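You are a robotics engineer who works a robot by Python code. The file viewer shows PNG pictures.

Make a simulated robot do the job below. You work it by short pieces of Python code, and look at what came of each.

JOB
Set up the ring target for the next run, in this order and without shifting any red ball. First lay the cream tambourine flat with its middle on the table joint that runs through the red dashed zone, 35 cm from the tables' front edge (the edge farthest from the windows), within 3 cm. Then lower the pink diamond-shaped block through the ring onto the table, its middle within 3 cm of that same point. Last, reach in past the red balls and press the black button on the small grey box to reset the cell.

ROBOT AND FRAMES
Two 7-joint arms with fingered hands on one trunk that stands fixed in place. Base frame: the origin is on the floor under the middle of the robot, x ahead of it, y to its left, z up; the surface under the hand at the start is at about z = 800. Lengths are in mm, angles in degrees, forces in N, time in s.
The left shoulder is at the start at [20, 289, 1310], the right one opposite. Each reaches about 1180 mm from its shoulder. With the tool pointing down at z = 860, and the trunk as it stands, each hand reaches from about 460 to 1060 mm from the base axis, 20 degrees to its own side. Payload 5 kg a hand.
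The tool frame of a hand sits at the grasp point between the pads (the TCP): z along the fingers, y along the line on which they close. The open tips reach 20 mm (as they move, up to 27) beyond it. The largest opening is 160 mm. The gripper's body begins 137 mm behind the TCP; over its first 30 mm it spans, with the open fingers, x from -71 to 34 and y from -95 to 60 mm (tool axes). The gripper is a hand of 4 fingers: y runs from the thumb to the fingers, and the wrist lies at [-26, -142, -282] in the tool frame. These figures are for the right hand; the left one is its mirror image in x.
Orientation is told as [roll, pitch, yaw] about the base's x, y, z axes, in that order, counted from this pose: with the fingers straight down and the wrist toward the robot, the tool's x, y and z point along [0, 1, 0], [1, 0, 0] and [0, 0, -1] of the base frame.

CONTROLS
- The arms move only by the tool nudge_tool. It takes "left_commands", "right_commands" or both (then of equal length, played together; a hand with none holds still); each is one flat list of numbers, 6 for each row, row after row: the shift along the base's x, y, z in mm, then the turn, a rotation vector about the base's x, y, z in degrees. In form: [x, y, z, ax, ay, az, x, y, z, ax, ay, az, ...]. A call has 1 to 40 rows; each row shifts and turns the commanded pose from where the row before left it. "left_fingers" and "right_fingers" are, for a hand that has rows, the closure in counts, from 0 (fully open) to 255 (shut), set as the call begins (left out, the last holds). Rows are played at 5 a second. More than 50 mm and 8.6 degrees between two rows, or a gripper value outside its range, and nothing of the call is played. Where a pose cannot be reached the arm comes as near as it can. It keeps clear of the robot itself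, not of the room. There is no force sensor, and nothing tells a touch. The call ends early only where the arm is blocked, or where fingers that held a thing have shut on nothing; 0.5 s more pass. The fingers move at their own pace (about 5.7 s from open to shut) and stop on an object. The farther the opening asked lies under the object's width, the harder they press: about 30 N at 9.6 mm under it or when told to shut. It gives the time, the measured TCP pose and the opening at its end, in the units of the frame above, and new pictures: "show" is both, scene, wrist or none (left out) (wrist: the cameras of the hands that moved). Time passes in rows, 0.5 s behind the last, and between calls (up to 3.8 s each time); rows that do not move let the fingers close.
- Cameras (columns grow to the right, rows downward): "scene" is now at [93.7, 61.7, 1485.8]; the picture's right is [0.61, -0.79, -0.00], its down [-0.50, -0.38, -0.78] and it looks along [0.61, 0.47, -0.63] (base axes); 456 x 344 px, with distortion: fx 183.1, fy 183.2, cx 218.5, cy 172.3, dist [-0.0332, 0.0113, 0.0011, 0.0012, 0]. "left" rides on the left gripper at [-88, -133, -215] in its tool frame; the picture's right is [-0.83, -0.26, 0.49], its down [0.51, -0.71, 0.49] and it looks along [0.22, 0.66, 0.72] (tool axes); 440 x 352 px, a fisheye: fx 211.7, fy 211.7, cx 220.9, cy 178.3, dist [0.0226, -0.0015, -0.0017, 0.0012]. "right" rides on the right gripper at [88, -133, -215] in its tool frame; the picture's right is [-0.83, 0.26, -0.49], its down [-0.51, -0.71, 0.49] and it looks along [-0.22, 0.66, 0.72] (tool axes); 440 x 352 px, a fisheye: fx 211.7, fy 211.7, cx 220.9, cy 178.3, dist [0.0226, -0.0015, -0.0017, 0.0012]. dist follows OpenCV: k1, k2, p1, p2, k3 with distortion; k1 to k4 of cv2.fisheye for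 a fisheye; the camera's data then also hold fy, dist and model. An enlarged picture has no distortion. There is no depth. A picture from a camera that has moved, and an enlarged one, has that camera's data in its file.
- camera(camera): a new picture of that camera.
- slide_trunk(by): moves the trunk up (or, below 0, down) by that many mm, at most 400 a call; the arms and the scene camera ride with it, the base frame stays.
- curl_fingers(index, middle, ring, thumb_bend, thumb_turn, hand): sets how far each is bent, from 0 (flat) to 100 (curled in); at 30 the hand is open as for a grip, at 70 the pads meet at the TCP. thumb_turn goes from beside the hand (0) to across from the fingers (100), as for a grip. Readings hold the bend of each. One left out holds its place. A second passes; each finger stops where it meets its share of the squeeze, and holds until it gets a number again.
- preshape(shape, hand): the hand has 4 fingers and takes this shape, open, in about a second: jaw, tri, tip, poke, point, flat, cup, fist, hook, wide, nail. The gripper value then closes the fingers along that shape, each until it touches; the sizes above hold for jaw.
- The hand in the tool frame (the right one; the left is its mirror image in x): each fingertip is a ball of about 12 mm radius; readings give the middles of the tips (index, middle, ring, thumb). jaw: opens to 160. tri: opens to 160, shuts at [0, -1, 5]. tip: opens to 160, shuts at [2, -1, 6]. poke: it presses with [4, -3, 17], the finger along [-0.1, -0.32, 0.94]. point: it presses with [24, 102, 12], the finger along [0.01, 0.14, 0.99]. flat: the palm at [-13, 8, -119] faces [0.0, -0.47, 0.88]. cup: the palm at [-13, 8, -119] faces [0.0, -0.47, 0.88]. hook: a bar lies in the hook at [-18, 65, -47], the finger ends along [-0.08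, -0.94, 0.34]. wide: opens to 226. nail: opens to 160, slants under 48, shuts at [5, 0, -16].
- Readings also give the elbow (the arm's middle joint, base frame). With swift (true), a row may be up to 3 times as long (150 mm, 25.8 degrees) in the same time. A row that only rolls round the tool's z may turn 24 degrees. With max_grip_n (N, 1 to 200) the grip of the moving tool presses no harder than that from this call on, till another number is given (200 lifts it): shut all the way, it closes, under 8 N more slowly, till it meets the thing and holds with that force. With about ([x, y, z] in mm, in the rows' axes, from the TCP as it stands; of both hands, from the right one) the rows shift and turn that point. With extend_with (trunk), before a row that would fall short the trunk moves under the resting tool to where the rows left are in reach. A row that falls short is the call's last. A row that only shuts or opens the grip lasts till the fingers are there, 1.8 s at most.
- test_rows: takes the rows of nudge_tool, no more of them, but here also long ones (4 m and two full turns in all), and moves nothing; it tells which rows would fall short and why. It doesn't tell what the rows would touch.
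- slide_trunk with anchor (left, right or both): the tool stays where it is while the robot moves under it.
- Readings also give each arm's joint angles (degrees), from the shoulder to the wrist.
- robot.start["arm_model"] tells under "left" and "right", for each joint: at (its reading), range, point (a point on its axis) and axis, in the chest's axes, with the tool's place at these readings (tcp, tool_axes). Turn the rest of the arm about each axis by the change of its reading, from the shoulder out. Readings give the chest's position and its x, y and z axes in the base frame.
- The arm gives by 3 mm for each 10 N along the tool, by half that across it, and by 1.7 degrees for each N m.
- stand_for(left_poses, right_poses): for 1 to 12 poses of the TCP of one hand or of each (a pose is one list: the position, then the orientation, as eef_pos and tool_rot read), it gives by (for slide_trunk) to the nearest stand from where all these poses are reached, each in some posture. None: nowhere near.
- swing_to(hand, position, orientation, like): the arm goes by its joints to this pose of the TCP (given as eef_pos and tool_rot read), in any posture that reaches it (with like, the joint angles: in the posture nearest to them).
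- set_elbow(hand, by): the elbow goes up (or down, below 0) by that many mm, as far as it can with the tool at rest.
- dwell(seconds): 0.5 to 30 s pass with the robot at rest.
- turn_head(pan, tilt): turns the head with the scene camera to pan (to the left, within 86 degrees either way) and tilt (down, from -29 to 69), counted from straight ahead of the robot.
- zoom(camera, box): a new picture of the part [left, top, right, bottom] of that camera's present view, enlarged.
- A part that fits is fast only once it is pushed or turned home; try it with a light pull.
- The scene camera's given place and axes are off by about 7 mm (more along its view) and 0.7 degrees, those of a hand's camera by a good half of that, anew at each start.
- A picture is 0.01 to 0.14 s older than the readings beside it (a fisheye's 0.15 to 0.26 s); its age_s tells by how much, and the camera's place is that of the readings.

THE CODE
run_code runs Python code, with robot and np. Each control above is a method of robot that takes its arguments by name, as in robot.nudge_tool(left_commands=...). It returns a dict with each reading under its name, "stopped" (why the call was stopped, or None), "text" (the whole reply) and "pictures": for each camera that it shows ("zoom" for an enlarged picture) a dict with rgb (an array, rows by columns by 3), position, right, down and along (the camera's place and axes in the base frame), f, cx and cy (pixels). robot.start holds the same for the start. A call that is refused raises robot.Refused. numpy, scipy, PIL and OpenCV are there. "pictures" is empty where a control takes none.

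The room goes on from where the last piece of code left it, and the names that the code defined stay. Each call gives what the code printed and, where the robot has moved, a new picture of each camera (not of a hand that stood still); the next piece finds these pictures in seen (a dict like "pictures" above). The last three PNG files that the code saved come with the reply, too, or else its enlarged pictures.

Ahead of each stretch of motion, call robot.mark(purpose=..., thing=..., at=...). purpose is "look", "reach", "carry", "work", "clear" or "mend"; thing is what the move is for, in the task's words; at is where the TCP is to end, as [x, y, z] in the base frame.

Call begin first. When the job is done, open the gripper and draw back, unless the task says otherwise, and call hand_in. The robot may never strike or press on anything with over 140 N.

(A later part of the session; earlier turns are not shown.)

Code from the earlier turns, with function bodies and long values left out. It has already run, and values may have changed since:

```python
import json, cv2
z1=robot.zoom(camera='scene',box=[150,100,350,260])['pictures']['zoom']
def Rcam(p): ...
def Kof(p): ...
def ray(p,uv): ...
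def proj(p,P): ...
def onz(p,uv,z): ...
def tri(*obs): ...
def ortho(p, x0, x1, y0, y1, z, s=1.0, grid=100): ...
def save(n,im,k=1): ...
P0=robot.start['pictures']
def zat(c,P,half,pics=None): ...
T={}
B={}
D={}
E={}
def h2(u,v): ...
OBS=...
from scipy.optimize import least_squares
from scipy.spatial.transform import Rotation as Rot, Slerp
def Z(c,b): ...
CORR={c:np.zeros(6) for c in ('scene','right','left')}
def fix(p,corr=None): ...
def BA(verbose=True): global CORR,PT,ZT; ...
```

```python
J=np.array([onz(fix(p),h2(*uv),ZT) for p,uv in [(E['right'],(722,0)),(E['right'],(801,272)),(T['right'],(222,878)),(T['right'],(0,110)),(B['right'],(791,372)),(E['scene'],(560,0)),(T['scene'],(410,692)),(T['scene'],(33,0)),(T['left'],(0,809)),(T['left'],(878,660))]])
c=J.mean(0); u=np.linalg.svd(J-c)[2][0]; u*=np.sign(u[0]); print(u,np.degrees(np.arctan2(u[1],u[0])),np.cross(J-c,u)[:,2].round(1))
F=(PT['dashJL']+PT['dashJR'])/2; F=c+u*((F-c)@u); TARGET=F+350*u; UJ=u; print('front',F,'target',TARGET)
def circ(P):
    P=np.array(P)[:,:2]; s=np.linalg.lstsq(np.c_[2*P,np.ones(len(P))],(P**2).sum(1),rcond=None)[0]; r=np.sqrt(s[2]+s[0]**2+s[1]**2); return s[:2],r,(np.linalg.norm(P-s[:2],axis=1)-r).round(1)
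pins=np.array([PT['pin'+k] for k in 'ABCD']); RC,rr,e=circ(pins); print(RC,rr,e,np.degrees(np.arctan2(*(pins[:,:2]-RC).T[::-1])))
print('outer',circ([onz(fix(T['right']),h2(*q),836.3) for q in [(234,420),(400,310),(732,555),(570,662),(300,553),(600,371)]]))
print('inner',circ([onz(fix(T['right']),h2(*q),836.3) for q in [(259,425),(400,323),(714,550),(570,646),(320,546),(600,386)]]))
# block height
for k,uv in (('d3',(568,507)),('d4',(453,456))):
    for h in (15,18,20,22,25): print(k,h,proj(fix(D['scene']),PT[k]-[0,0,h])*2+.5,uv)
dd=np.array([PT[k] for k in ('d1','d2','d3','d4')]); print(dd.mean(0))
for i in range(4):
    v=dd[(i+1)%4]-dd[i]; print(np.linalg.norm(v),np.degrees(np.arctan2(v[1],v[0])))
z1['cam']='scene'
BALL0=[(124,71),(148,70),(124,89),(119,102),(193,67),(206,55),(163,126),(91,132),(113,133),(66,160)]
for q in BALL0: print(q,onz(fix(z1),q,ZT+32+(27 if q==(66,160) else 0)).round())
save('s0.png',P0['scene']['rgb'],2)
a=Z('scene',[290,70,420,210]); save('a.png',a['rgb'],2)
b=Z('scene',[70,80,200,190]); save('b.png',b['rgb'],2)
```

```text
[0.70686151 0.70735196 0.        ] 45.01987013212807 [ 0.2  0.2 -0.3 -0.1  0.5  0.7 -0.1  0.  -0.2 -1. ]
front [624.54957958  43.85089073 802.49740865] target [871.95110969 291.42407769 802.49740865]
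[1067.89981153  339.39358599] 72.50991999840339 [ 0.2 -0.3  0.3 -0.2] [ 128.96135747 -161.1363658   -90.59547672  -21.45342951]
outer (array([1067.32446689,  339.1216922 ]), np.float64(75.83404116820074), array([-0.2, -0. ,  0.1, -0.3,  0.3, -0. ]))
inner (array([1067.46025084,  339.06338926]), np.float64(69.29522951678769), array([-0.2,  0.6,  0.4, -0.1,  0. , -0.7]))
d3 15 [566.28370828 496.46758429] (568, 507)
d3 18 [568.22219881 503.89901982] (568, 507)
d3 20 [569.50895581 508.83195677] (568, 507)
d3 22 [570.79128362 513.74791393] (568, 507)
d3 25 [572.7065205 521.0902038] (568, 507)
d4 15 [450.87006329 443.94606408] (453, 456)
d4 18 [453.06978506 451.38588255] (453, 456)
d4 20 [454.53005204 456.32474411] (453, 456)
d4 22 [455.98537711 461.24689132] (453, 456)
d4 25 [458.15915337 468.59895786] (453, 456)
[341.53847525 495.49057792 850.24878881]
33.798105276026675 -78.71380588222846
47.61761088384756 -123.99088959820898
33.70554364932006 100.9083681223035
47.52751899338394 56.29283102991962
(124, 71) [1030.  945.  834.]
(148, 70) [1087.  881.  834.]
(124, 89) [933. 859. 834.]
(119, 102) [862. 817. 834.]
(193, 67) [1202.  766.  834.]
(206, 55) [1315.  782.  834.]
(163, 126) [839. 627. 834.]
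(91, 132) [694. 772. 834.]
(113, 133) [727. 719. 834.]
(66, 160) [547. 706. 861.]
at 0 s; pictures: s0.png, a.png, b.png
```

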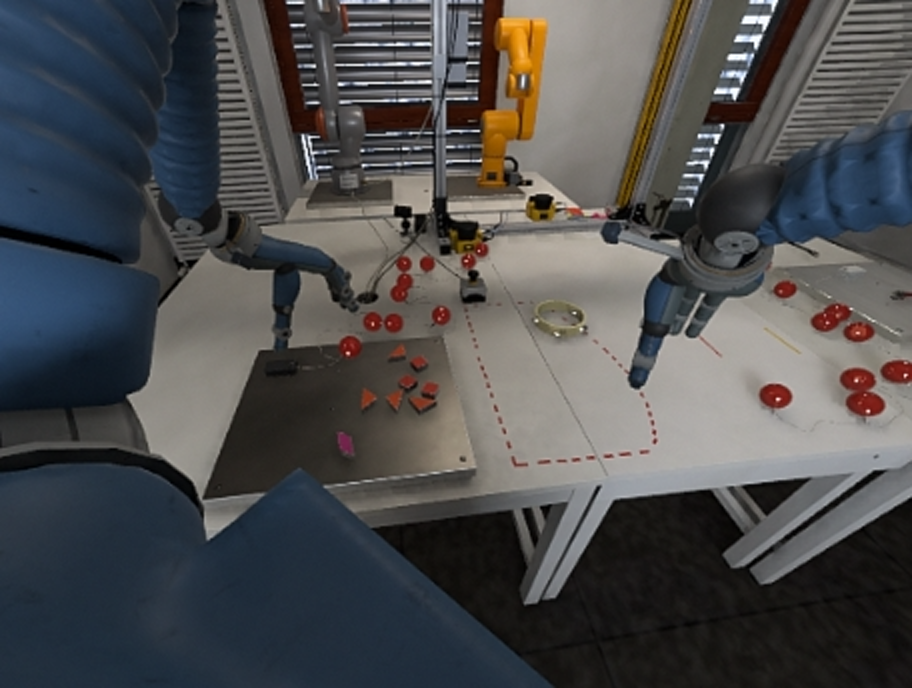

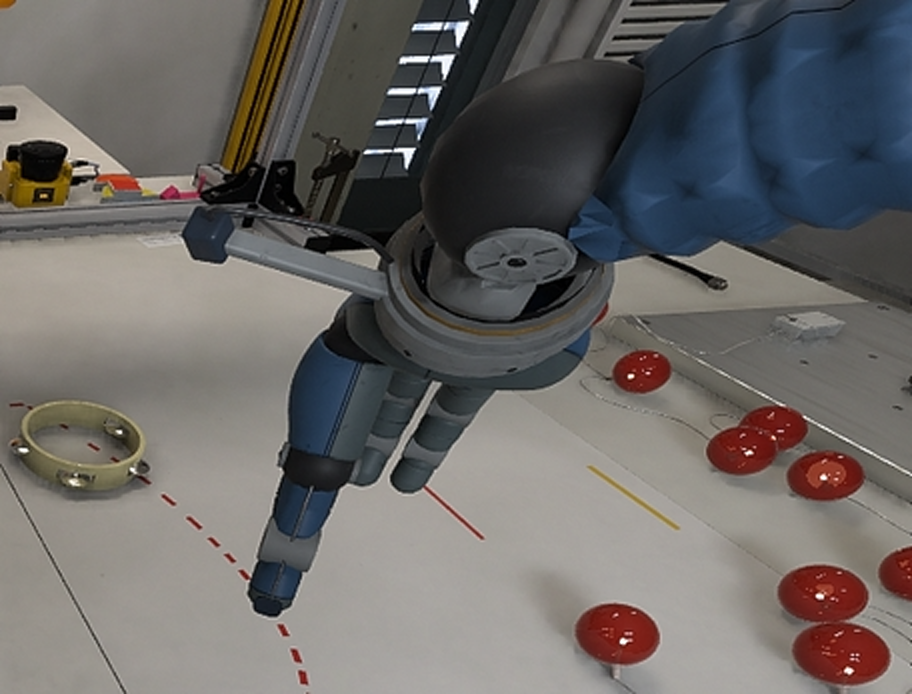

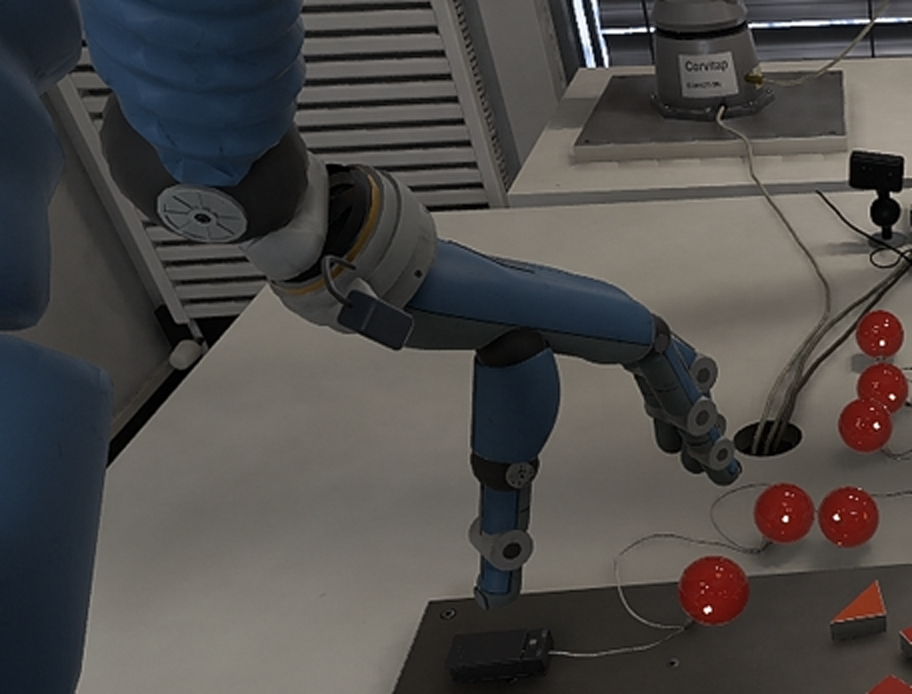

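```python
R0=np.array([[0,1,0],[1,0,0],[0,0,-1.]]).T
def Rof(rpy): return Rot.from_euler('xyz',rpy,degrees=True)
def Rtool(rpy): return Rof(rpy).as_matrix()@R0
ST=robot.start
def onerow(p0,r0,p1,r1): return list(np.array(p1,float)-p0)+list(np.degrees((Rof(r1)*Rof(r0).inv()).as_rotvec()))
def test(poses,st=None):
    st=st or ST; p,r=st['left_eef_pos'],st['left_tool_rot']; rows=[]
    for p1,r1 in poses: rows+=onerow(p,r,p1,r1); p,r=p1,r1
    return robot.test_rows(left_commands=[float(x) for x in rows])['text']
SH=np.array([20,289,1310.])
def wd(p,r): 
    w=np.array(p)+Rtool(r)@[26,-142,-282]; return w.round(),round(np.linalg.norm(w-SH))
a=np.radians(164); G=np.r_[RC+72.5*np.array([np.cos(a),np.sin(a)]),829]
print(G)
for r in ([0,0,-16],[0,-8,-16],[10,-5,-16],[15,-5,-16],[10,-8,-16],[0,-12,-16]):
    print(r,wd(G,r),test([(G+[0,0,70],r),(G,r)]))
for r in ([0,0,-34],):
    p=[341.5,495.5,856]; print(r,wd(p,r),test([(p,r),([872,291,950],r),([872,291,829],r)]), wd([872,291,829],r))
for r in ([0,-19,20],[0,-25,20],[5,-22,20]):
    p=[1027,634,905]; print(r,wd(p,r),test([(p,r)]))
```

```text
[998.20833857 359.37729429 829.        ]
[0, 0, -16] (array([ 869.,  424., 1111.]), 882) left hand would fall short: row 1, 2 (row 1: the arm is stretched; short by 4.0 mm and 0.0 degrees; the last pose is in reach with the trunk moved by -100.0 mm; with extend_with the robot looks for a place from which the rows are in reach)
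left fingertips at the last pose, as now bent (base frame): [[1081.0, 322.0, 825.0], [1090.0, 351.0, 824.0], [1099.0, 378.0, 830.0], [907.0, 384.0, 827.0]]
[0, -8, -16] (array([ 832.,  434., 1088.]), 855) every row is in reach
left fingertips at the last pose, as now bent (base frame): [[1081.0, 322.0, 838.0], [1090.0, 351.0, 837.0], [1098.0, 379.0, 843.0], [908.0, 384.0, 814.0]]
[10, -5, -16] (array([ 832.,  383., 1098.]), 845) every row is in reach
left fingertips at the last pose, as now bent (base frame): [[1081.0, 323.0, 831.0], [1090.0, 352.0, 836.0], [1098.0, 378.0, 847.0], [908.0, 384.0, 819.0]]
[15, -5, -16] (array([ 826.,  359., 1095.]), 837) every row is in reach
left fingertips at the last pose, as now bent (base frame): [[1082.0, 324.0, 831.0], [1090.0, 352.0, 838.0], [1097.0, 377.0, 851.0], [908.0, 385.0, 819.0]]
[10, -8, -16] (array([ 819.,  387., 1089.]), 835) every row is in reach
left fingertips at the last pose, as now bent (base frame): [[1081.0, 323.0, 836.0], [1090.0, 352.0, 841.0], [1097.0, 378.0, 852.0], [908.0, 384.0, 814.0]]
[0, -12, -16] (array([ 815.,  439., 1075.]), 843) every row is in reach
left fingertips at the last pose, as now bent (base frame): [[1080.0, 323.0, 844.0], [1089.0, 351.0, 844.0], [1097.0, 379.0, 850.0], [910.0, 383.0, 808.0]]
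[0, 0, -34] (array([ 238.,  596., 1138.]), 414) every row is in reach
left fingertips at the last pose, as now bent (base frame): [[939.0, 230.0, 825.0], [957.0, 254.0, 824.0], [974.0, 277.0, 830.0], [793.0, 342.0, 827.0]] (array([ 769.,  392., 1111.]), 782)
[0, -19, 20] (array([ 806.,  581., 1125.]), 858) every row is in reach
left fingertips at the last pose, as now bent (base frame): [[1111.0, 652.0, 931.0], [1102.0, 681.0, 931.0], [1092.0, 708.0, 937.0], [943.0, 603.0, 873.0]]
[0, -25, 20] (array([ 785.,  574., 1101.]), 843) every row is in reach
left fingertips at the last pose, as now bent (base frame): [[1108.0, 651.0, 940.0], [1099.0, 680.0, 940.0], [1088.0, 706.0, 946.0], [947.0, 605.0, 864.0]]
[5, -22, 20] (array([ 803.,  554., 1114.]), 850) every row is in reach
left fingertips at the last pose, as now bent (base frame): [[1110.0, 652.0, 935.0], [1100.0, 681.0, 937.0], [1089.0, 706.0, 945.0], [945.0, 604.0, 869.0]]
at 0 s; pictures: scene
```

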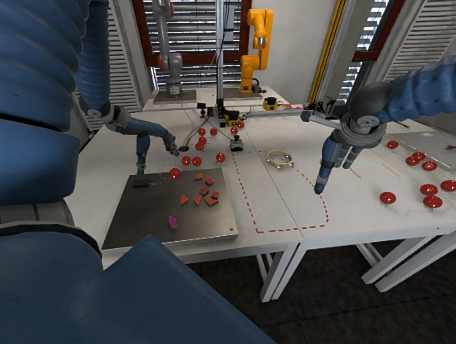

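```python
def bez(ctrl,t):
    c=np.array(ctrl,float)[:,None,:].repeat(len(t),1)
    while len(c)>1: c=c[:-1]*(1-t)[None,:,None]+c[1:]*t[None,:,None]
    return c[0]
def plan(ctrl,r1,n,rspan=(0,1),p0=None,r0=None,ramp=0.3):
    p0=np.array(ST['left_eef_pos'] if p0 is None else p0,float); r0=ST['left_tool_rot'] if r0 is None else r0
    t=np.linspace(0,1,400); C=bez([p0]+[np.array(c,float) for c in ctrl],t)
    s=np.r_[0,np.cumsum(np.linalg.norm(np.diff(C,axis=0),axis=1))]; s/=max(s[-1],1e-9)
    m=(np.arange(n)+.5)/n; v=np.minimum(1,np.minimum(m,1-m)/ramp); f=np.r_[0,np.cumsum(v)]/v.sum()
    P=np.stack([np.interp(f,s,C[:,i]) for i in range(3)],1)
    rv=np.zeros(3) if r1 is None else np.degrees((Rof(r1)*Rof(r0).inv()).as_rotvec())
    g=np.clip((f-rspan[0])/(rspan[1]-rspan[0]),0,1)
    rows=np.c_[np.diff(P,axis=0),np.diff(g)[:,None]*rv]
    assert np.linalg.norm(rows[:,:3],axis=1).max()<50 and np.linalg.norm(rows[:,3:],axis=1).max()<8.6, np.linalg.norm(rows[:,:3],axis=1).max()
    return rows,P
def flat(rows): return [round(float(x),3) for x in np.ravel(rows)]
def tips(st=None):
    st=st or ST; return np.array(st['left_eef_pos'])+np.array(st['left_fingertips'])@Rtool(st['left_tool_rot']).T
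def rep(r):
    global ST; ST=r
    print('t',r['time_s'],'stopped',r['stopped']); 
    for k in ('left_eef_pos','left_tool_rot','left_grip_width','left_bend','left_fingertips','left_joint angles','left_elbow','right_eef_pos','chest position'): print(' ',k,r.get(k))
    print('  tips base',tips().round(1).tolist())
def go(rows,**k): rep(robot.nudge_tool(left_commands=flat(rows),**k))
RG=[12,-4,-16]
pre=G+[0,0,62]
rows,P=plan([[700,520,1030],[pre[0]-15,pre[1]+5,1010],pre],RG,21)
print(P.round()); t=robot.test_rows(left_commands=flat(rows))['text']; print(t)
if t.startswith('every'):
    robot.mark(purpose='reach',thing='cream tambourine',at=[float(x) for x in G])
    rep(robot.preshape(shape='tip',hand='left'))
    go(rows,left_fingers=180)
```

```text
[[ 451.  670. 1012.]
 [ 454.  668. 1012.]
 [ 464.  662. 1013.]
 [ 479.  653. 1014.]
 [ 501.  640. 1015.]
 [ 529.  623. 1016.]
 [ 563.  603. 1017.]
 [ 603.  580. 1018.]
 [ 642.  557. 1017.]
 [ 682.  534. 1016.]
 [ 721.  512. 1014.]
 [ 761.  489. 1010.]
 [ 800.  467. 1005.]
 [ 840.  445.  998.]
 [ 879.  423.  988.]
 [ 917.  402.  975.]
 [ 949.  385.  958.]
 [ 973.  372.  940.]
 [ 988.  364.  921.]
 [ 995.  361.  905.]
 [ 998.  360.  895.]
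 [ 998.  359.  891.]]
every row is in reach
left fingertips at the last pose, as now bent (base frame): [[1081.0, 323.0, 891.0], [1090.0, 352.0, 897.0], [1098.0, 378.0, 909.0], [908.0, 384.0, 883.0]]
t 0.9 stopped None
  left_eef_pos [449.4, 669.1, 1012.3]
  left_tool_rot [-0.1, 0.1, 0.2]
  left_grip_width 150.3
  left_bend [31.0, 90.0, 94.0, 30.0, 97.0]
  left_fingertips [[-0.8, 90.7, 4.1], [15.9, -5.7, -65.6], [44.9, -10.5, -84.4], [0.3, -93.0, 3.3]]
  left_joint angles [143.3, 17.1, -55.7, 120.1, -84.0, 48.7, 45.3]
  left_elbow [286.5, 447.7, 1632.9]
  right_eef_pos [713.5, 73.1, 1065.0]
  chest position [9.1, 5.1, 1308.2]
  tips base [[540.1, 668.6, 1008.0], [443.8, 685.1, 1077.9], [438.9, 714.1, 1096.6], [356.4, 669.1, 1009.2]]
t 5.6 stopped None
  left_eef_pos [998.7, 358.5, 889.3]
  left_tool_rot [12.0, -3.5, -16.1]
  left_grip_width 43.4
  left_bend [57.0, 93.0, 95.0, 59.0, 100.0]
  left_fingertips [[-1.1, 35.2, 6.8], [15.8, -5.9, -73.3], [45.0, -10.5, -87.0], [0.4, -38.0, 5.2]]
  left_joint angles [97.5, -7.6, -37.2, 45.2, -99.8, 27.1, 110.6]
  left_elbow [463.5, 249.4, 1340.0]
  right_eef_pos [713.6, 73.1, 1064.9]
  chest position [12.6, 1.9, 1308.9]
  tips base [[1033.0, 349.0, 884.6], [988.7, 361.6, 963.8], [990.3, 387.9, 982.9], [963.0, 370.3, 882.0]]
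at 6 s; pictures: scene, left
```

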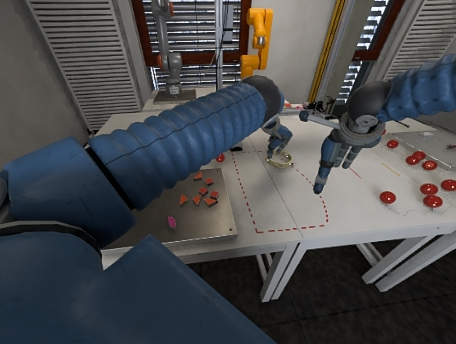

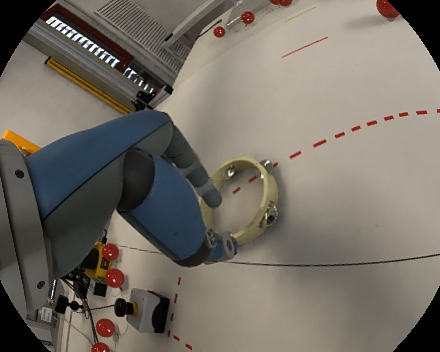

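```python
def cams():
    o={}
    for c in ('scene','left','right'):
        o[c]=robot.camera(camera=c)['pictures'][c]; o[c]['cam']=c
    return o
def overlay(p,pts,name,k=2,col=(0,255,0)):
    im=cv2.resize(np.ascontiguousarray(p['rgb']),None,fx=k,fy=k,interpolation=cv2.INTER_CUBIC)
    if len(pts):
        for u,v in np.atleast_2d(proj(fix(p),pts)):
            if abs(u)<5000 and abs(v)<5000: cv2.circle(im,(int(round((u+.5)*k-.5)),int(round((v+.5)*k-.5))),3,col,1)
    save(name,im)
P1=cams()
T1={'left':zat('left',[1050,290,820],65,P1),'right':zat('right',[1010,350,850],38,P1)}
B1=zat('left',[1020,610,850],42,P1)
pts=list(PT.values())+list(tips()[[0,3]])
overlay(T1['left'],pts,'l.png'); overlay(T1['right'],pts,'r.png'); overlay(B1,pts,'b.png')
```

```text
at 6 s; pictures: l.png, r.png, b.png
```

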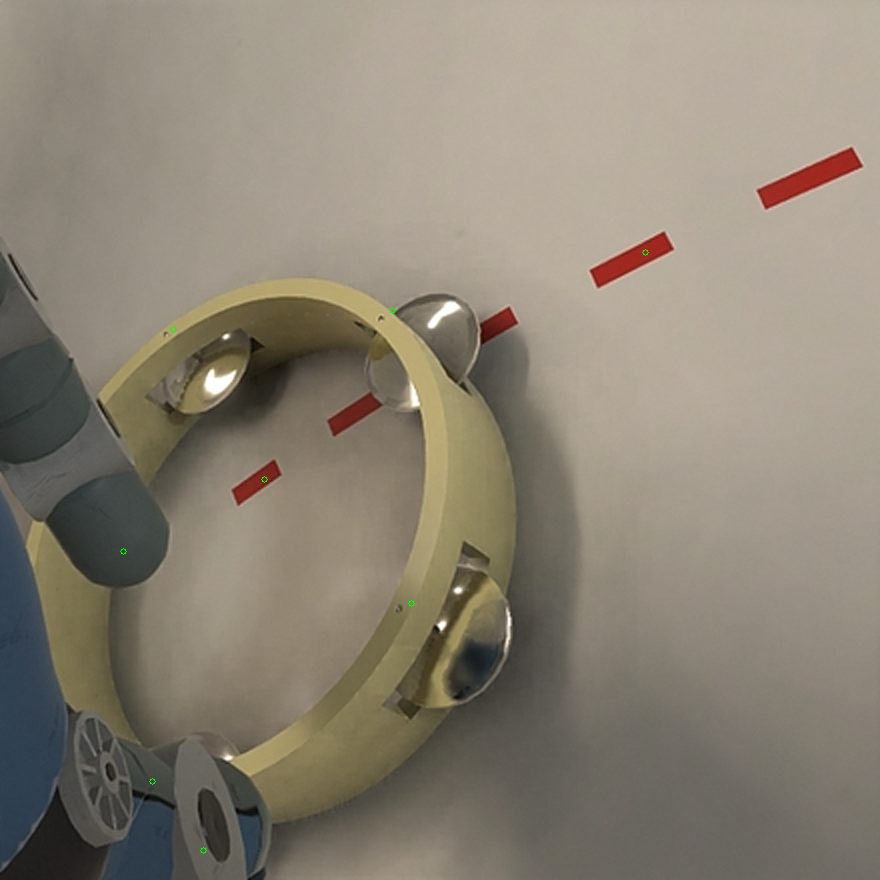

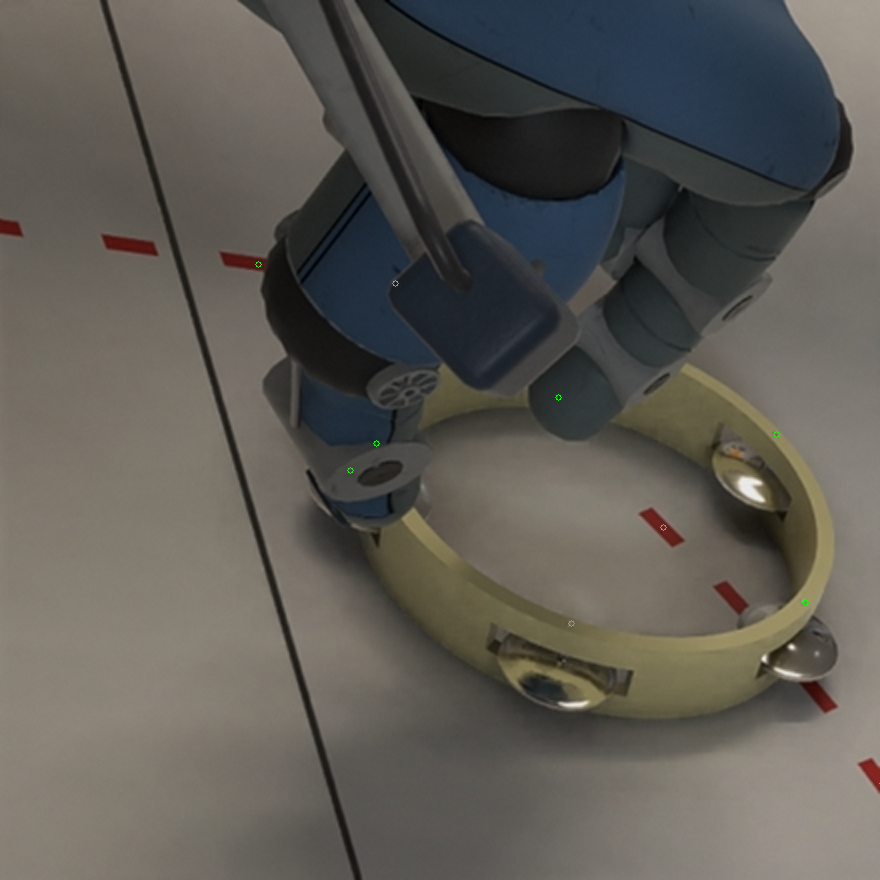

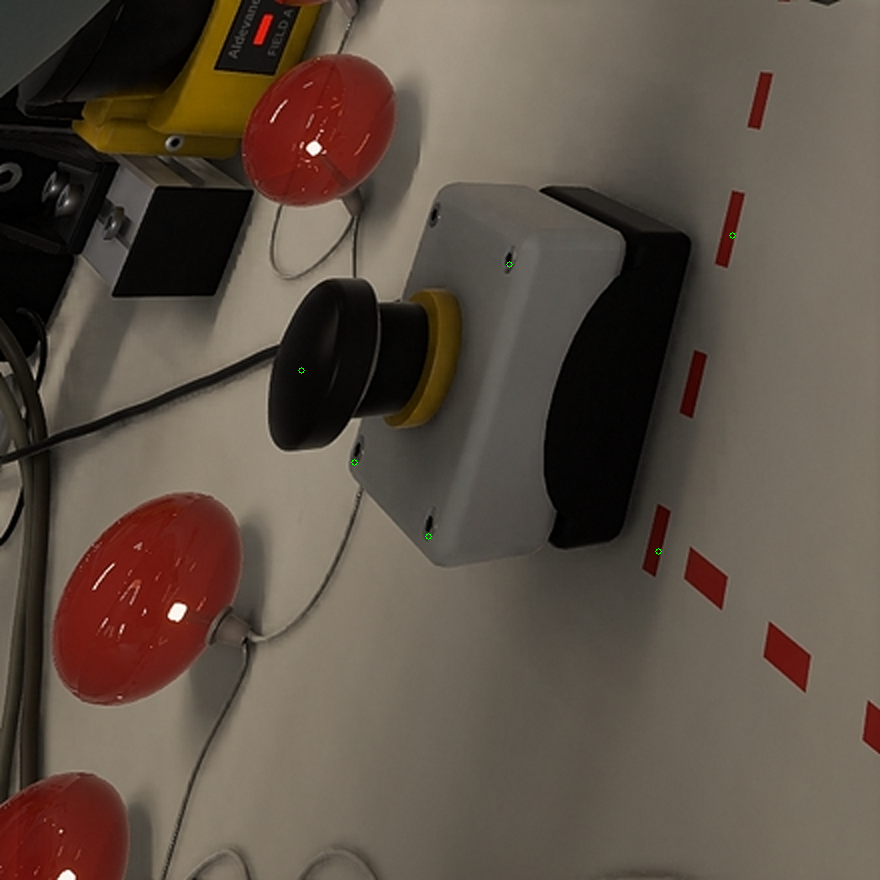

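```python
for n,uv in (('pinB',(399,608)),('pinC',(381,318)),('pinD',(166,334)),('dashin',(257,482)),('dashout',(632,260))): OBS[n].append((T1['left'],h2(*uv)))
for n,uv in (('scr1',(430,524)),('scr2',(509,260)),('scr3',(357,450)),('dashc',(656,541)),('dashc2',(730,229))): OBS[n].append((B1,h2(*uv)))
OBS['scr4']=[(B['scene'],h2(545,304)),(B['right'],h2(632,528)),(B1,h2(435,213))]
OBS['tip1']=[(T1['left'],h2(121,538)),(T1['right'],h2(576,393))]
KNOWN={'tip1':tips()[0]}
def BA(verbose=True):
    global CORR,ZT,PT
    names=list(OBS); X0=np.array([KNOWN[n] if n in KNOWN else tri(*OBS[n])[0] for n in names])
    pre=[[(p['cam'],Rcam(p),np.array(p['position']),Rcam(p).T@ray(p,uv)) for p,uv in OBS[n]] for n in names]
    cams=['scene','right','left']
    keys=sorted({(c,tuple(pos)) for o in pre for c,R,pos,d in o}); nk=len(keys)
    def res(x):
        r=[]; C={c:x[6*i:6*i+6] for i,c in enumerate(cams)}; zt=x[18]; N=x[19:19+6*nk].reshape(-1,6); X=x[19+6*nk:].reshape(-1,3)
        CC={k:C[k[0]]+N[i] for i,k in enumerate(keys)}
        dR={k:Rot.from_rotvec(np.radians(CC[k][:3])).as_matrix() for k in keys}
        for n,Xi,o in zip(names,X,pre):
            for c,R,pos,d in o:
                k=(c,tuple(pos)); v=Xi-(pos+R@CC[k][3:]); v/=np.linalg.norm(v)
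                r+=list((v-R@dR[k]@d)/(0.002 if n.startswith(('tip','btn')) else 0.0008))
            if n.startswith('dash'): r.append((Xi[2]-zt)/0.3)
            if n in KNOWN: r+=list((Xi-KNOWN[n])/0.8)
        r+=list(C['scene']/[.45,.45,.45,4,4,10])+list(C['right']/[.27,.27,.27,2.5,2.5,5])+list(C['left']/[.27,.27,.27,2.5,2.5,5]); r.append((zt-800)/5)
        r+=list((N/[.06,.06,.06,.5,.5,.5]).ravel())
        return np.array(r)
    s=least_squares(res,np.r_[np.zeros(18),800,np.zeros(6*nk),X0.ravel()])
    o=19+6*nk
    CORR={c:s.x[6*i:6*i+6] for i,c in enumerate(cams)}; ZT=s.x[18]; PT=dict(zip(names,s.x[o:].reshape(-1,3)))
    sd=np.sqrt(np.diag(np.linalg.inv(s.jac.T@s.jac)))
    print('cost',s.cost,'ZT',ZT,sd[18]); print({c:v.round(2) for c,v in CORR.items()})
    if verbose:
        for i,n in enumerate(names): print(n,PT[n].round(1),sd[o+3*i:o+3+3*i].round(1))
BA()
def target():
    J=np.array([onz(fix(p),h2(*uv),ZT) for p,uv in [(E['right'],(722,0)),(E['right'],(801,272)),(T['right'],(222,878)),(T['right'],(0,110)),(E['scene'],(560,0)),(T['scene'],(410,692)),(T['left'],(0,809)),(T['left'],(878,660))]])
    c=J.mean(0); u=np.linalg.svd(J-c)[2][0]; u*=np.sign(u[0])
    F=(PT['dashJL']+PT['dashJR'])/2; F=c+u*((F-c)@u); return F+350*u,F,u
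TARGET,F,UJ=target(); print(TARGET)
pins=np.array([PT['pin'+k] for k in 'ABCD']); RC,rr,e=circ(pins); print(RC,rr,e,np.degrees(np.arctan2(*(pins[:,:2]-RC).T[::-1])))
```

```text
cost 19.776787579299263 ZT 800.2826445789973 2.1437485792080118
{'scene': array([ 0.13, -0.46,  0.15,  0.42,  5.48, 16.98]), 'right': array([ 0.32, -0.25,  0.03,  1.19, -1.25,  2.64]), 'left': array([-0.05, -0.01, -0.41,  0.6 ,  3.31, -5.39])}
pinA [1023.   400.8  834.2] [2.6 1.2 2.3]
pinB [1000.5  320.7  833.9] [2.4 1.1 2.2]
pinC [1069.   271.7  833.4] [2.6 1.1 2.3]
pinD [1137.3  318.3  834. ] [2.9 1.2 2.3]
dashin [1097.6  334.5  800.2] [2.5 1.1 2.2]
dashout [1045.4  218.2  800.2] [2.5 1.  2.2]
dashtop [1130.9  460.4  800.2] [2.7 1.3 2.2]
dashtop2 [1100.3  491.4  800.3] [2.6 1.3 2.2]
scr1 [986.  643.  860.3] [2.4 1.5 2.2]
scr2 [1029.2  598.6  860.4] [2.4 1.4 2.2]
scr3 [1024.7  680.8  860.7] [2.4 1.5 2.2]
dashc [967.9 629.2 800.3] [2.3 1.4 2.2]
dashc2 [1022.5  572.6  800.3] [2.4 1.4 2.2]
btn [1026.7  638.9  898.1] [3.6 2.1 2.8]
d1 [349.7 532.5 849.1] [2.  1.3 2.8]
d2 [356.5 499.3 849.1] [2.  1.3 2.7]
d3 [330.1 459.7 850.1] [1.9 1.4 2.6]
d4 [323.5 492.7 849.1] [1.9 1.3 2.7]
dashE1 [580.1 163.  800.4] [2.1 1.2 2.2]
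dashE2 [648.3  89.3 800.4] [2.1 1.2 2.2]
dashE3 [571.9 241.8 800.3] [2.  1.2 2.2]
dashE4 [619.8 291.1 800.5] [2.  1.2 2.2]
dashJL [623.6  45.5 800.1] [2.1 1.3 2.2]
dashJR [628.4  47.2 800.2] [2.1 1.3 2.2]
scr4 [1068.9  636.6  860.2] [2.8 2.3 2.5]
tip1 [1033.3  348.9  885. ] [0.8 0.7 0.8]
[872.25211271 295.03061634 800.28264458]
[1069.37884316  344.55814392] 72.86520286627285 [-0.  0. -0.  0.] [ 129.50899872 -160.86786832  -90.3157235   -21.12997976]
at 6 s; pictures: none, as the robot has not moved
```

```python
a=np.radians(164.3); W=np.r_[RC+72.7*np.array([np.cos(a),np.sin(a)]),821.0]
G=W-Rtool(RG)@[-1,-1,5.5]; print(G)
robot.mark(purpose='reach',thing='cream tambourine',at=[float(x) for x in G])
rows,P=plan([G+[0,0,30],G],None,6)
go(rows,left_fingers=200)
go(np.zeros((1,6)),left_fingers=255,max_grip_n=25)
```

```text
[999.92981159 363.90430765 826.64386856]
t 7.1 stopped None
  left_eef_pos [1000.2, 364.1, 826.8]
  left_tool_rot [12.0, -3.5, -16.1]
  left_grip_width 36.3
  left_bend [61.0, 93.0, 95.0, 61.0, 100.0]
  left_fingertips [[-1.8, 28.4, 5.7], [14.9, -7.0, -74.7], [45.4, -10.3, -85.8], [0.9, -31.1, 5.2]]
  left_joint angles [90.2, -5.4, -38.2, 37.7, -99.4, 25.4, 112.3]
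  left_elbow [463.8, 269.3, 1283.4]
  right_eef_pos [713.6, 73.0, 1064.9]
  chest position [12.6, 1.9, 1308.9]
  tips base [[1027.6, 355.6, 822.6], [988.8, 366.4, 902.4], [992.2, 394.1, 919.4], [971.2, 374.5, 820.0]]
t 10.4 stopped None
  left_eef_pos [997.1, 363.3, 829.1]
  left_tool_rot [11.9, -3.7, -16.1]
  left_grip_width 3.4
  left_bend [70.0, 100.0, 100.0, 69.0, 100.0]
  left_fingertips [[-4.4, 11.5, 5.6], [15.0, -3.9, -90.4], [44.5, -7.3, -103.7], [1.8, -13.4, 3.8]]
  left_joint angles [91.3, -5.7, -37.1, 39.7, -98.3, 24.8, 110.0]
  left_elbow [467.2, 264.6, 1292.7]
  right_eef_pos [713.7, 72.9, 1065.0]
  chest position [12.5, 1.7, 1308.9]
  tips base [[1007.6, 357.0, 823.5], [986.6, 362.2, 920.2], [989.4, 388.6, 939.0], [985.2, 369.4, 824.9]]
at 10 s; pictures: scene, left
```

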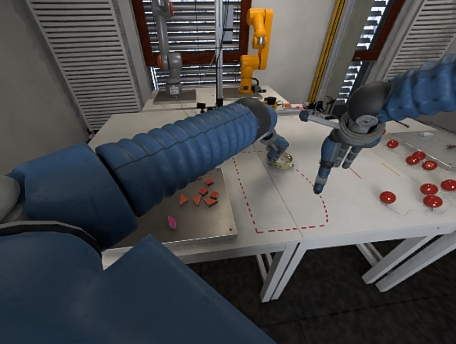

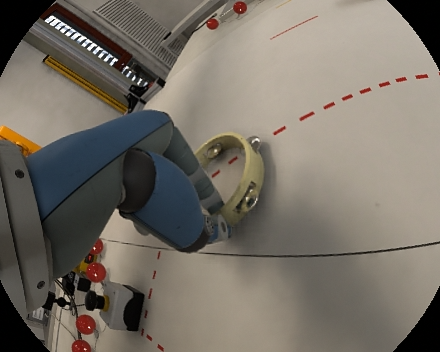

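```python
P2=cams()
T2={'left':zat('left',[1040,330,820],65,P2),'right':zat('right',[1030,350,830],32,P2),'scene':zat('scene',[1030,350,830],24,P2)}
pts=[PT['pin'+k] for k in 'ABCD']+list(tips()[[0,3]])
overlay(T2['left'],pts,'l.png'); overlay(T2['right'],pts,'r.png'); overlay(T2['scene'],pts,'b.png')
```

```text
at 10 s; pictures: l.png, r.png, b.png
```

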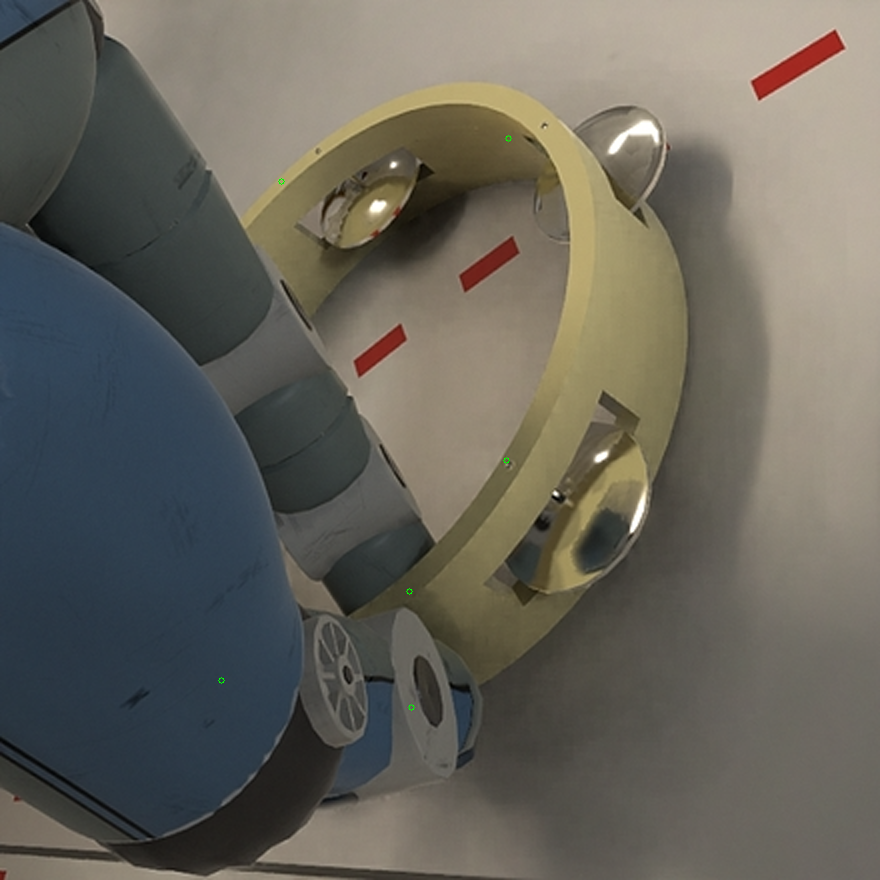

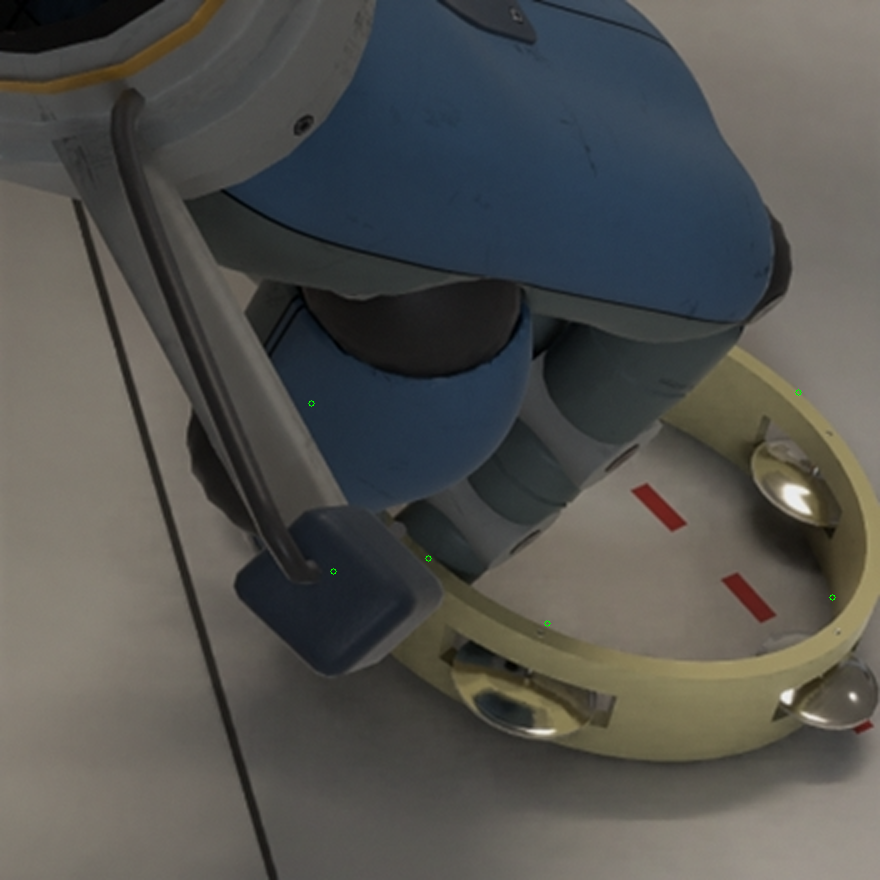

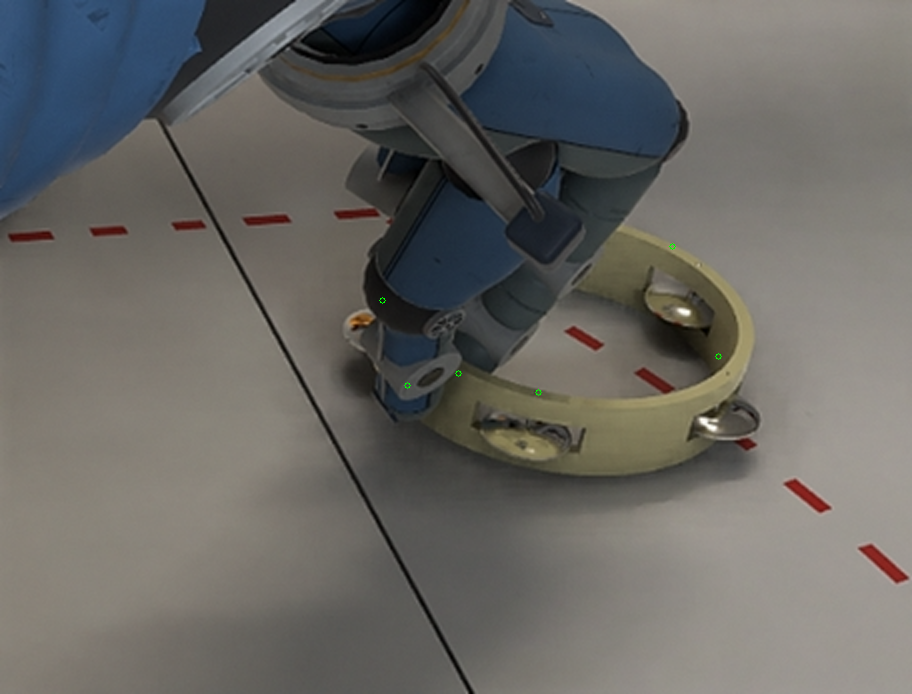

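```python
PIN0={k:PT['pin'+k]-np.r_[RC,ZT] for k in 'ABCD'}
for k in PIN0: PIN0[k][2]=33.6
def ringpose(obs,c0):
    def res(x):
        R=Rot.from_rotvec(np.radians(x[3:])); r=[]
        for k,p,uv in obs:
            q=fix(p); v=x[:3]+R.apply(PIN0[k])-q['position']; r+=list(np.cross(v,ray(q,h2(*uv)))*300/np.linalg.norm(v))
        return r
    s=least_squares(res,np.r_[c0,0,0,0]); print('ring',s.x.round(1),'rms',np.sqrt(np.mean(s.fun**2)).round(2)); return s.x
x=ringpose([('B',T2['left'],(510,465)),('C',T2['left'],(545,126)),('D',T2['left'],(318,151)),('B',T2['right'],(541,633)),('C',T2['right'],(839,632)),('D',T2['right'],(830,433)),('C',T2['scene'],(728,373)),('D',T2['scene'],(698,264))],np.r_[RC,800])
d=TARGET-x[:3]; d[2]=0
p=np.array(ST['left_eef_pos']); PL=p+d
robot.mark(purpose='carry',thing='cream tambourine',at=[float(v) for v in PL])
rows,P=plan([p+[0,0,75],p+d*0.5+[0,0,65],PL+[0,0,45]],[12,-8,-16],14); print(P.round())
go(rows)
```

```text
ring [1064.7  338.   803.1    1.5    1.3   -5.3] rms 0.29
[[997. 363. 829.]
 [997. 363. 832.]
 [996. 363. 840.]
 [993. 362. 854.]
 [982. 360. 870.]
 [962. 355. 881.]
 [939. 350. 887.]
 [916. 345. 888.]
 [893. 340. 888.]
 [871. 335. 885.]
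 [848. 330. 882.]
 [829. 326. 879.]
 [815. 323. 876.]
 [807. 321. 875.]
 [805. 320. 874.]]
t 14.4 stopped None
  left_eef_pos [804.7, 321.4, 875.2]
  left_tool_rot [12.2, -8.0, -16.0]
  left_grip_width 2.6
  left_bend [69.0, 100.0, 100.0, 70.0, 100.0]
  left_fingertips [[-4.4, 11.5, 5.6], [15.6, -3.0, -91.7], [45.1, -6.4, -102.2], [0.8, -12.1, 4.5]]
  left_joint angles [117.6, -13.1, -19.2, 97.9, -30.7, 31.6, 27.0]
  left_elbow [425.8, 198.8, 1483.3]
  right_eef_pos [714.0, 72.8, 1064.8]
  chest position [11.6, 2.0, 1307.3]
  tips base [[815.6, 315.0, 870.5], [788.3, 321.8, 966.8], [790.2, 349.0, 982.7], [794.2, 326.2, 869.3]]
at 14 s; pictures: scene, left
```

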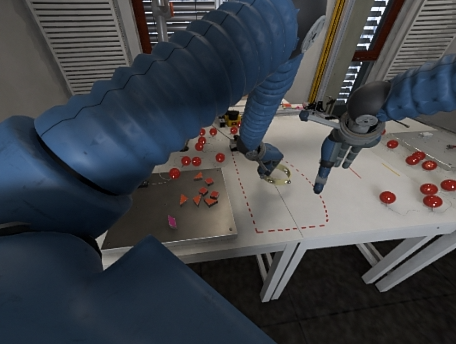

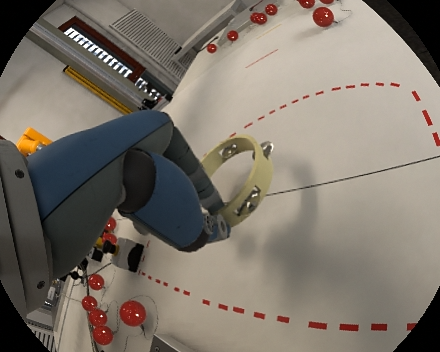

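```python
P3=cams(); C=TARGET+[0,0,62]
T3={'left':zat('left',C,65,P3),'right':zat('right',C,50,P3),'scene':zat('scene',C,24,P3)}
overlay(T3['left'],[],'l.png'); overlay(T3['right'],[],'r.png'); overlay(T3['scene'],[],'b.png')
```

```text
at 14 s; pictures: l.png, r.png, b.png
```

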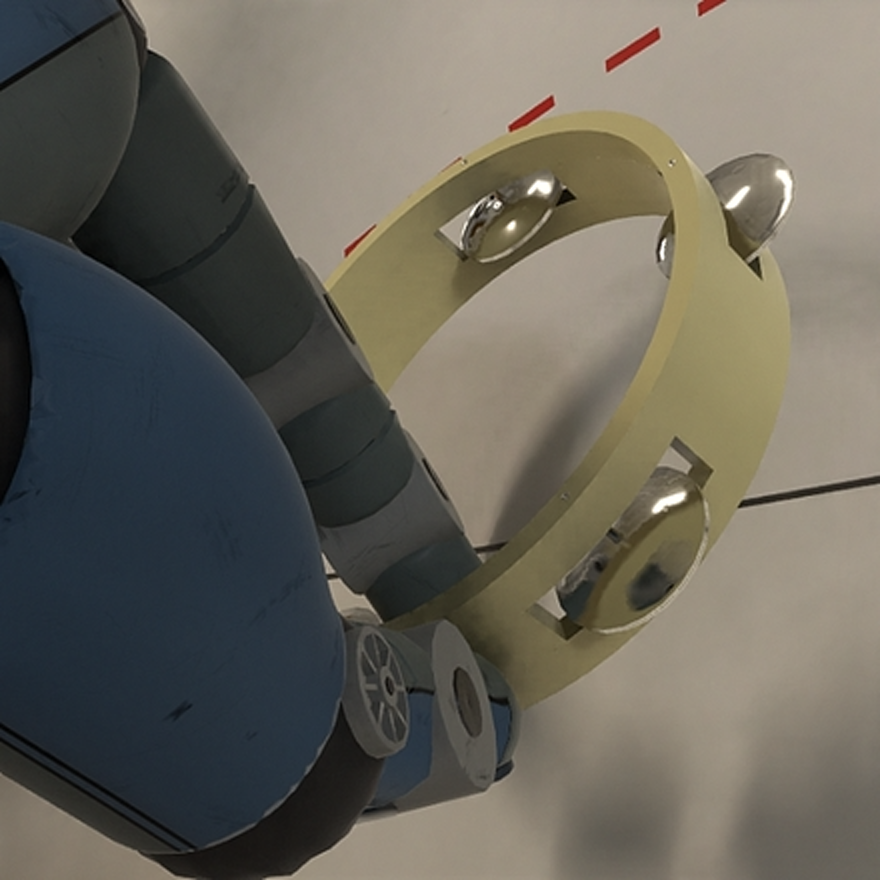

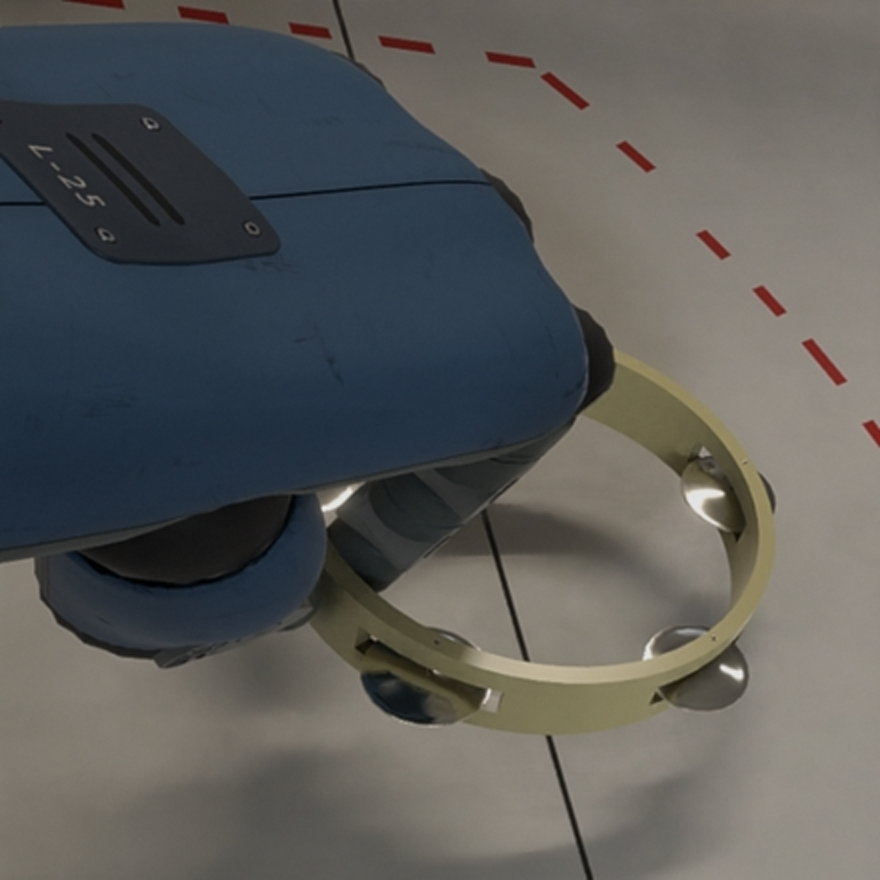

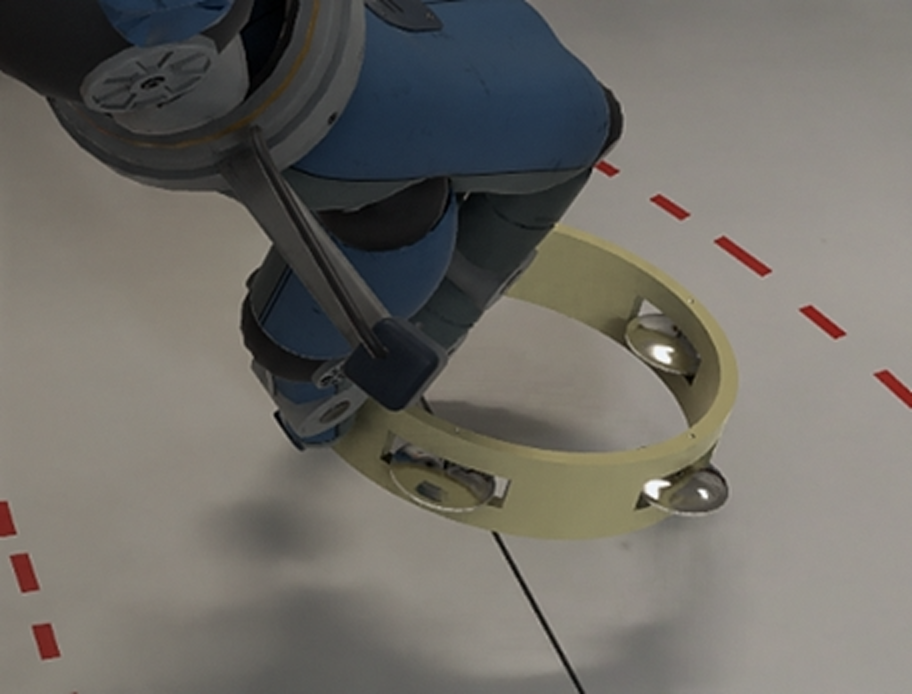

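```python
x=ringpose([('B',T3['left'],(564,496)),('C',T3['left'],(672,162)),('D',T3['left'],(464,161)),('B',T3['right'],(437,642)),('C',T3['right'],(713,638)),('D',T3['right'],(746,462)),('B',T3['scene'],(457,429)),('C',T3['scene'],(692,436)),('D',T3['scene'],(692,300))],TARGET+[0,0,45])
Rr=Rot.from_rotvec(np.radians(x[3:])); n=Rr.apply([0,0,1]); print(n,np.degrees(np.arccos(n[2])))
an=np.radians(np.arange(0,360,30)); print((x[:3]+Rr.apply(np.c_[76*np.cos(an),76*np.sin(an),0*an])).round())
ax=np.cross(n,[0,0,1]); L=Rot.from_rotvec(ax/np.linalg.norm(ax)*np.arccos(n[2]))
p=np.array(ST['left_eef_pos']); PL=TARGET+L.apply(p-x[:3]); RL=(L*Rof(ST['left_tool_rot'])).as_euler('xyz',degrees=True); print(PL,RL)
```

```text
ring [864.8 287.2 847.7   3.9   4.4 -13.1] rms 0.2
[ 0.06841742 -0.07589296  0.99476596] 5.8646990532775245
[[939. 270. 841.]
 [937. 309. 844.]
 [917. 343. 848.]
 [882. 361. 852.]
 [843. 360. 855.]
 [810. 339. 855.]
 [791. 304. 854.]
 [792. 265. 851.]
 [813. 232. 847.]
 [847. 213. 843.]
 [887. 215. 841.]
 [920. 236. 840.]]
[810.49349844 331.04337878 820.96880773] [  9.01794525 -12.96095569 -15.4204958 ]
at 14 s; pictures: none, as the robot has not moved
```

```python
PL=PL+[0,0,0.5]
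robot.mark(purpose='carry',thing='cream tambourine',at=[float(v) for v in PL])
rows,P=plan([PL+[0,0,28],PL],RL,7,rspan=(0,0.75),ramp=0.4)
go(rows)
```

```text
t 16.0 stopped None
  left_eef_pos [810.9, 329.7, 824.9]
  left_tool_rot [8.8, -13.2, -15.4]
  left_grip_width 3.0
  left_bend [69.0, 100.0, 100.0, 70.0, 100.0]
  left_fingertips [[-4.4, 11.5, 5.6], [15.6, -3.0, -91.7], [45.1, -6.4, -102.2], [0.8, -12.1, 4.5]]
  left_joint angles [110.3, -9.6, -19.9, 95.1, -26.1, 40.9, 24.1]
  left_elbow [446.5, 224.5, 1431.8]
  right_eef_pos [713.4, 72.6, 1065.4]
  chest position [11.2, 0.9, 1308.7]
  tips base [[822.1, 323.0, 821.5], [788.0, 337.5, 914.8], [788.8, 365.8, 928.5], [800.9, 334.0, 817.9]]
at 16 s; pictures: scene, left
```

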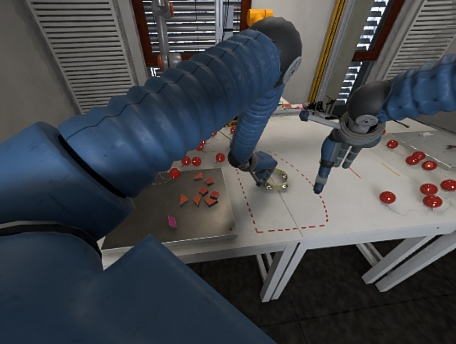

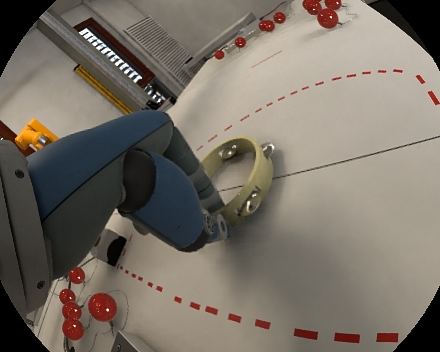

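```python
P4=cams(); C=TARGET+[-15,0,15]
print(robot.camera(camera='left').get('left_eef_pos'))
T4={'left':zat('left',C,65,P4),'right':zat('right',C,50,P4),'scene':zat('scene',C,24,P4)}
an=np.radians(np.arange(0,360,15)); pts=TARGET+np.c_[76*np.cos(an),76*np.sin(an),0*an]; pts=np.r_[pts,[TARGET]]
overlay(T4['left'],pts,'l.png'); overlay(T4['right'],pts,'r.png'); overlay(T4['scene'],pts,'b.png')
```

```text
None
at 16 s; pictures: l.png, r.png, b.png
```

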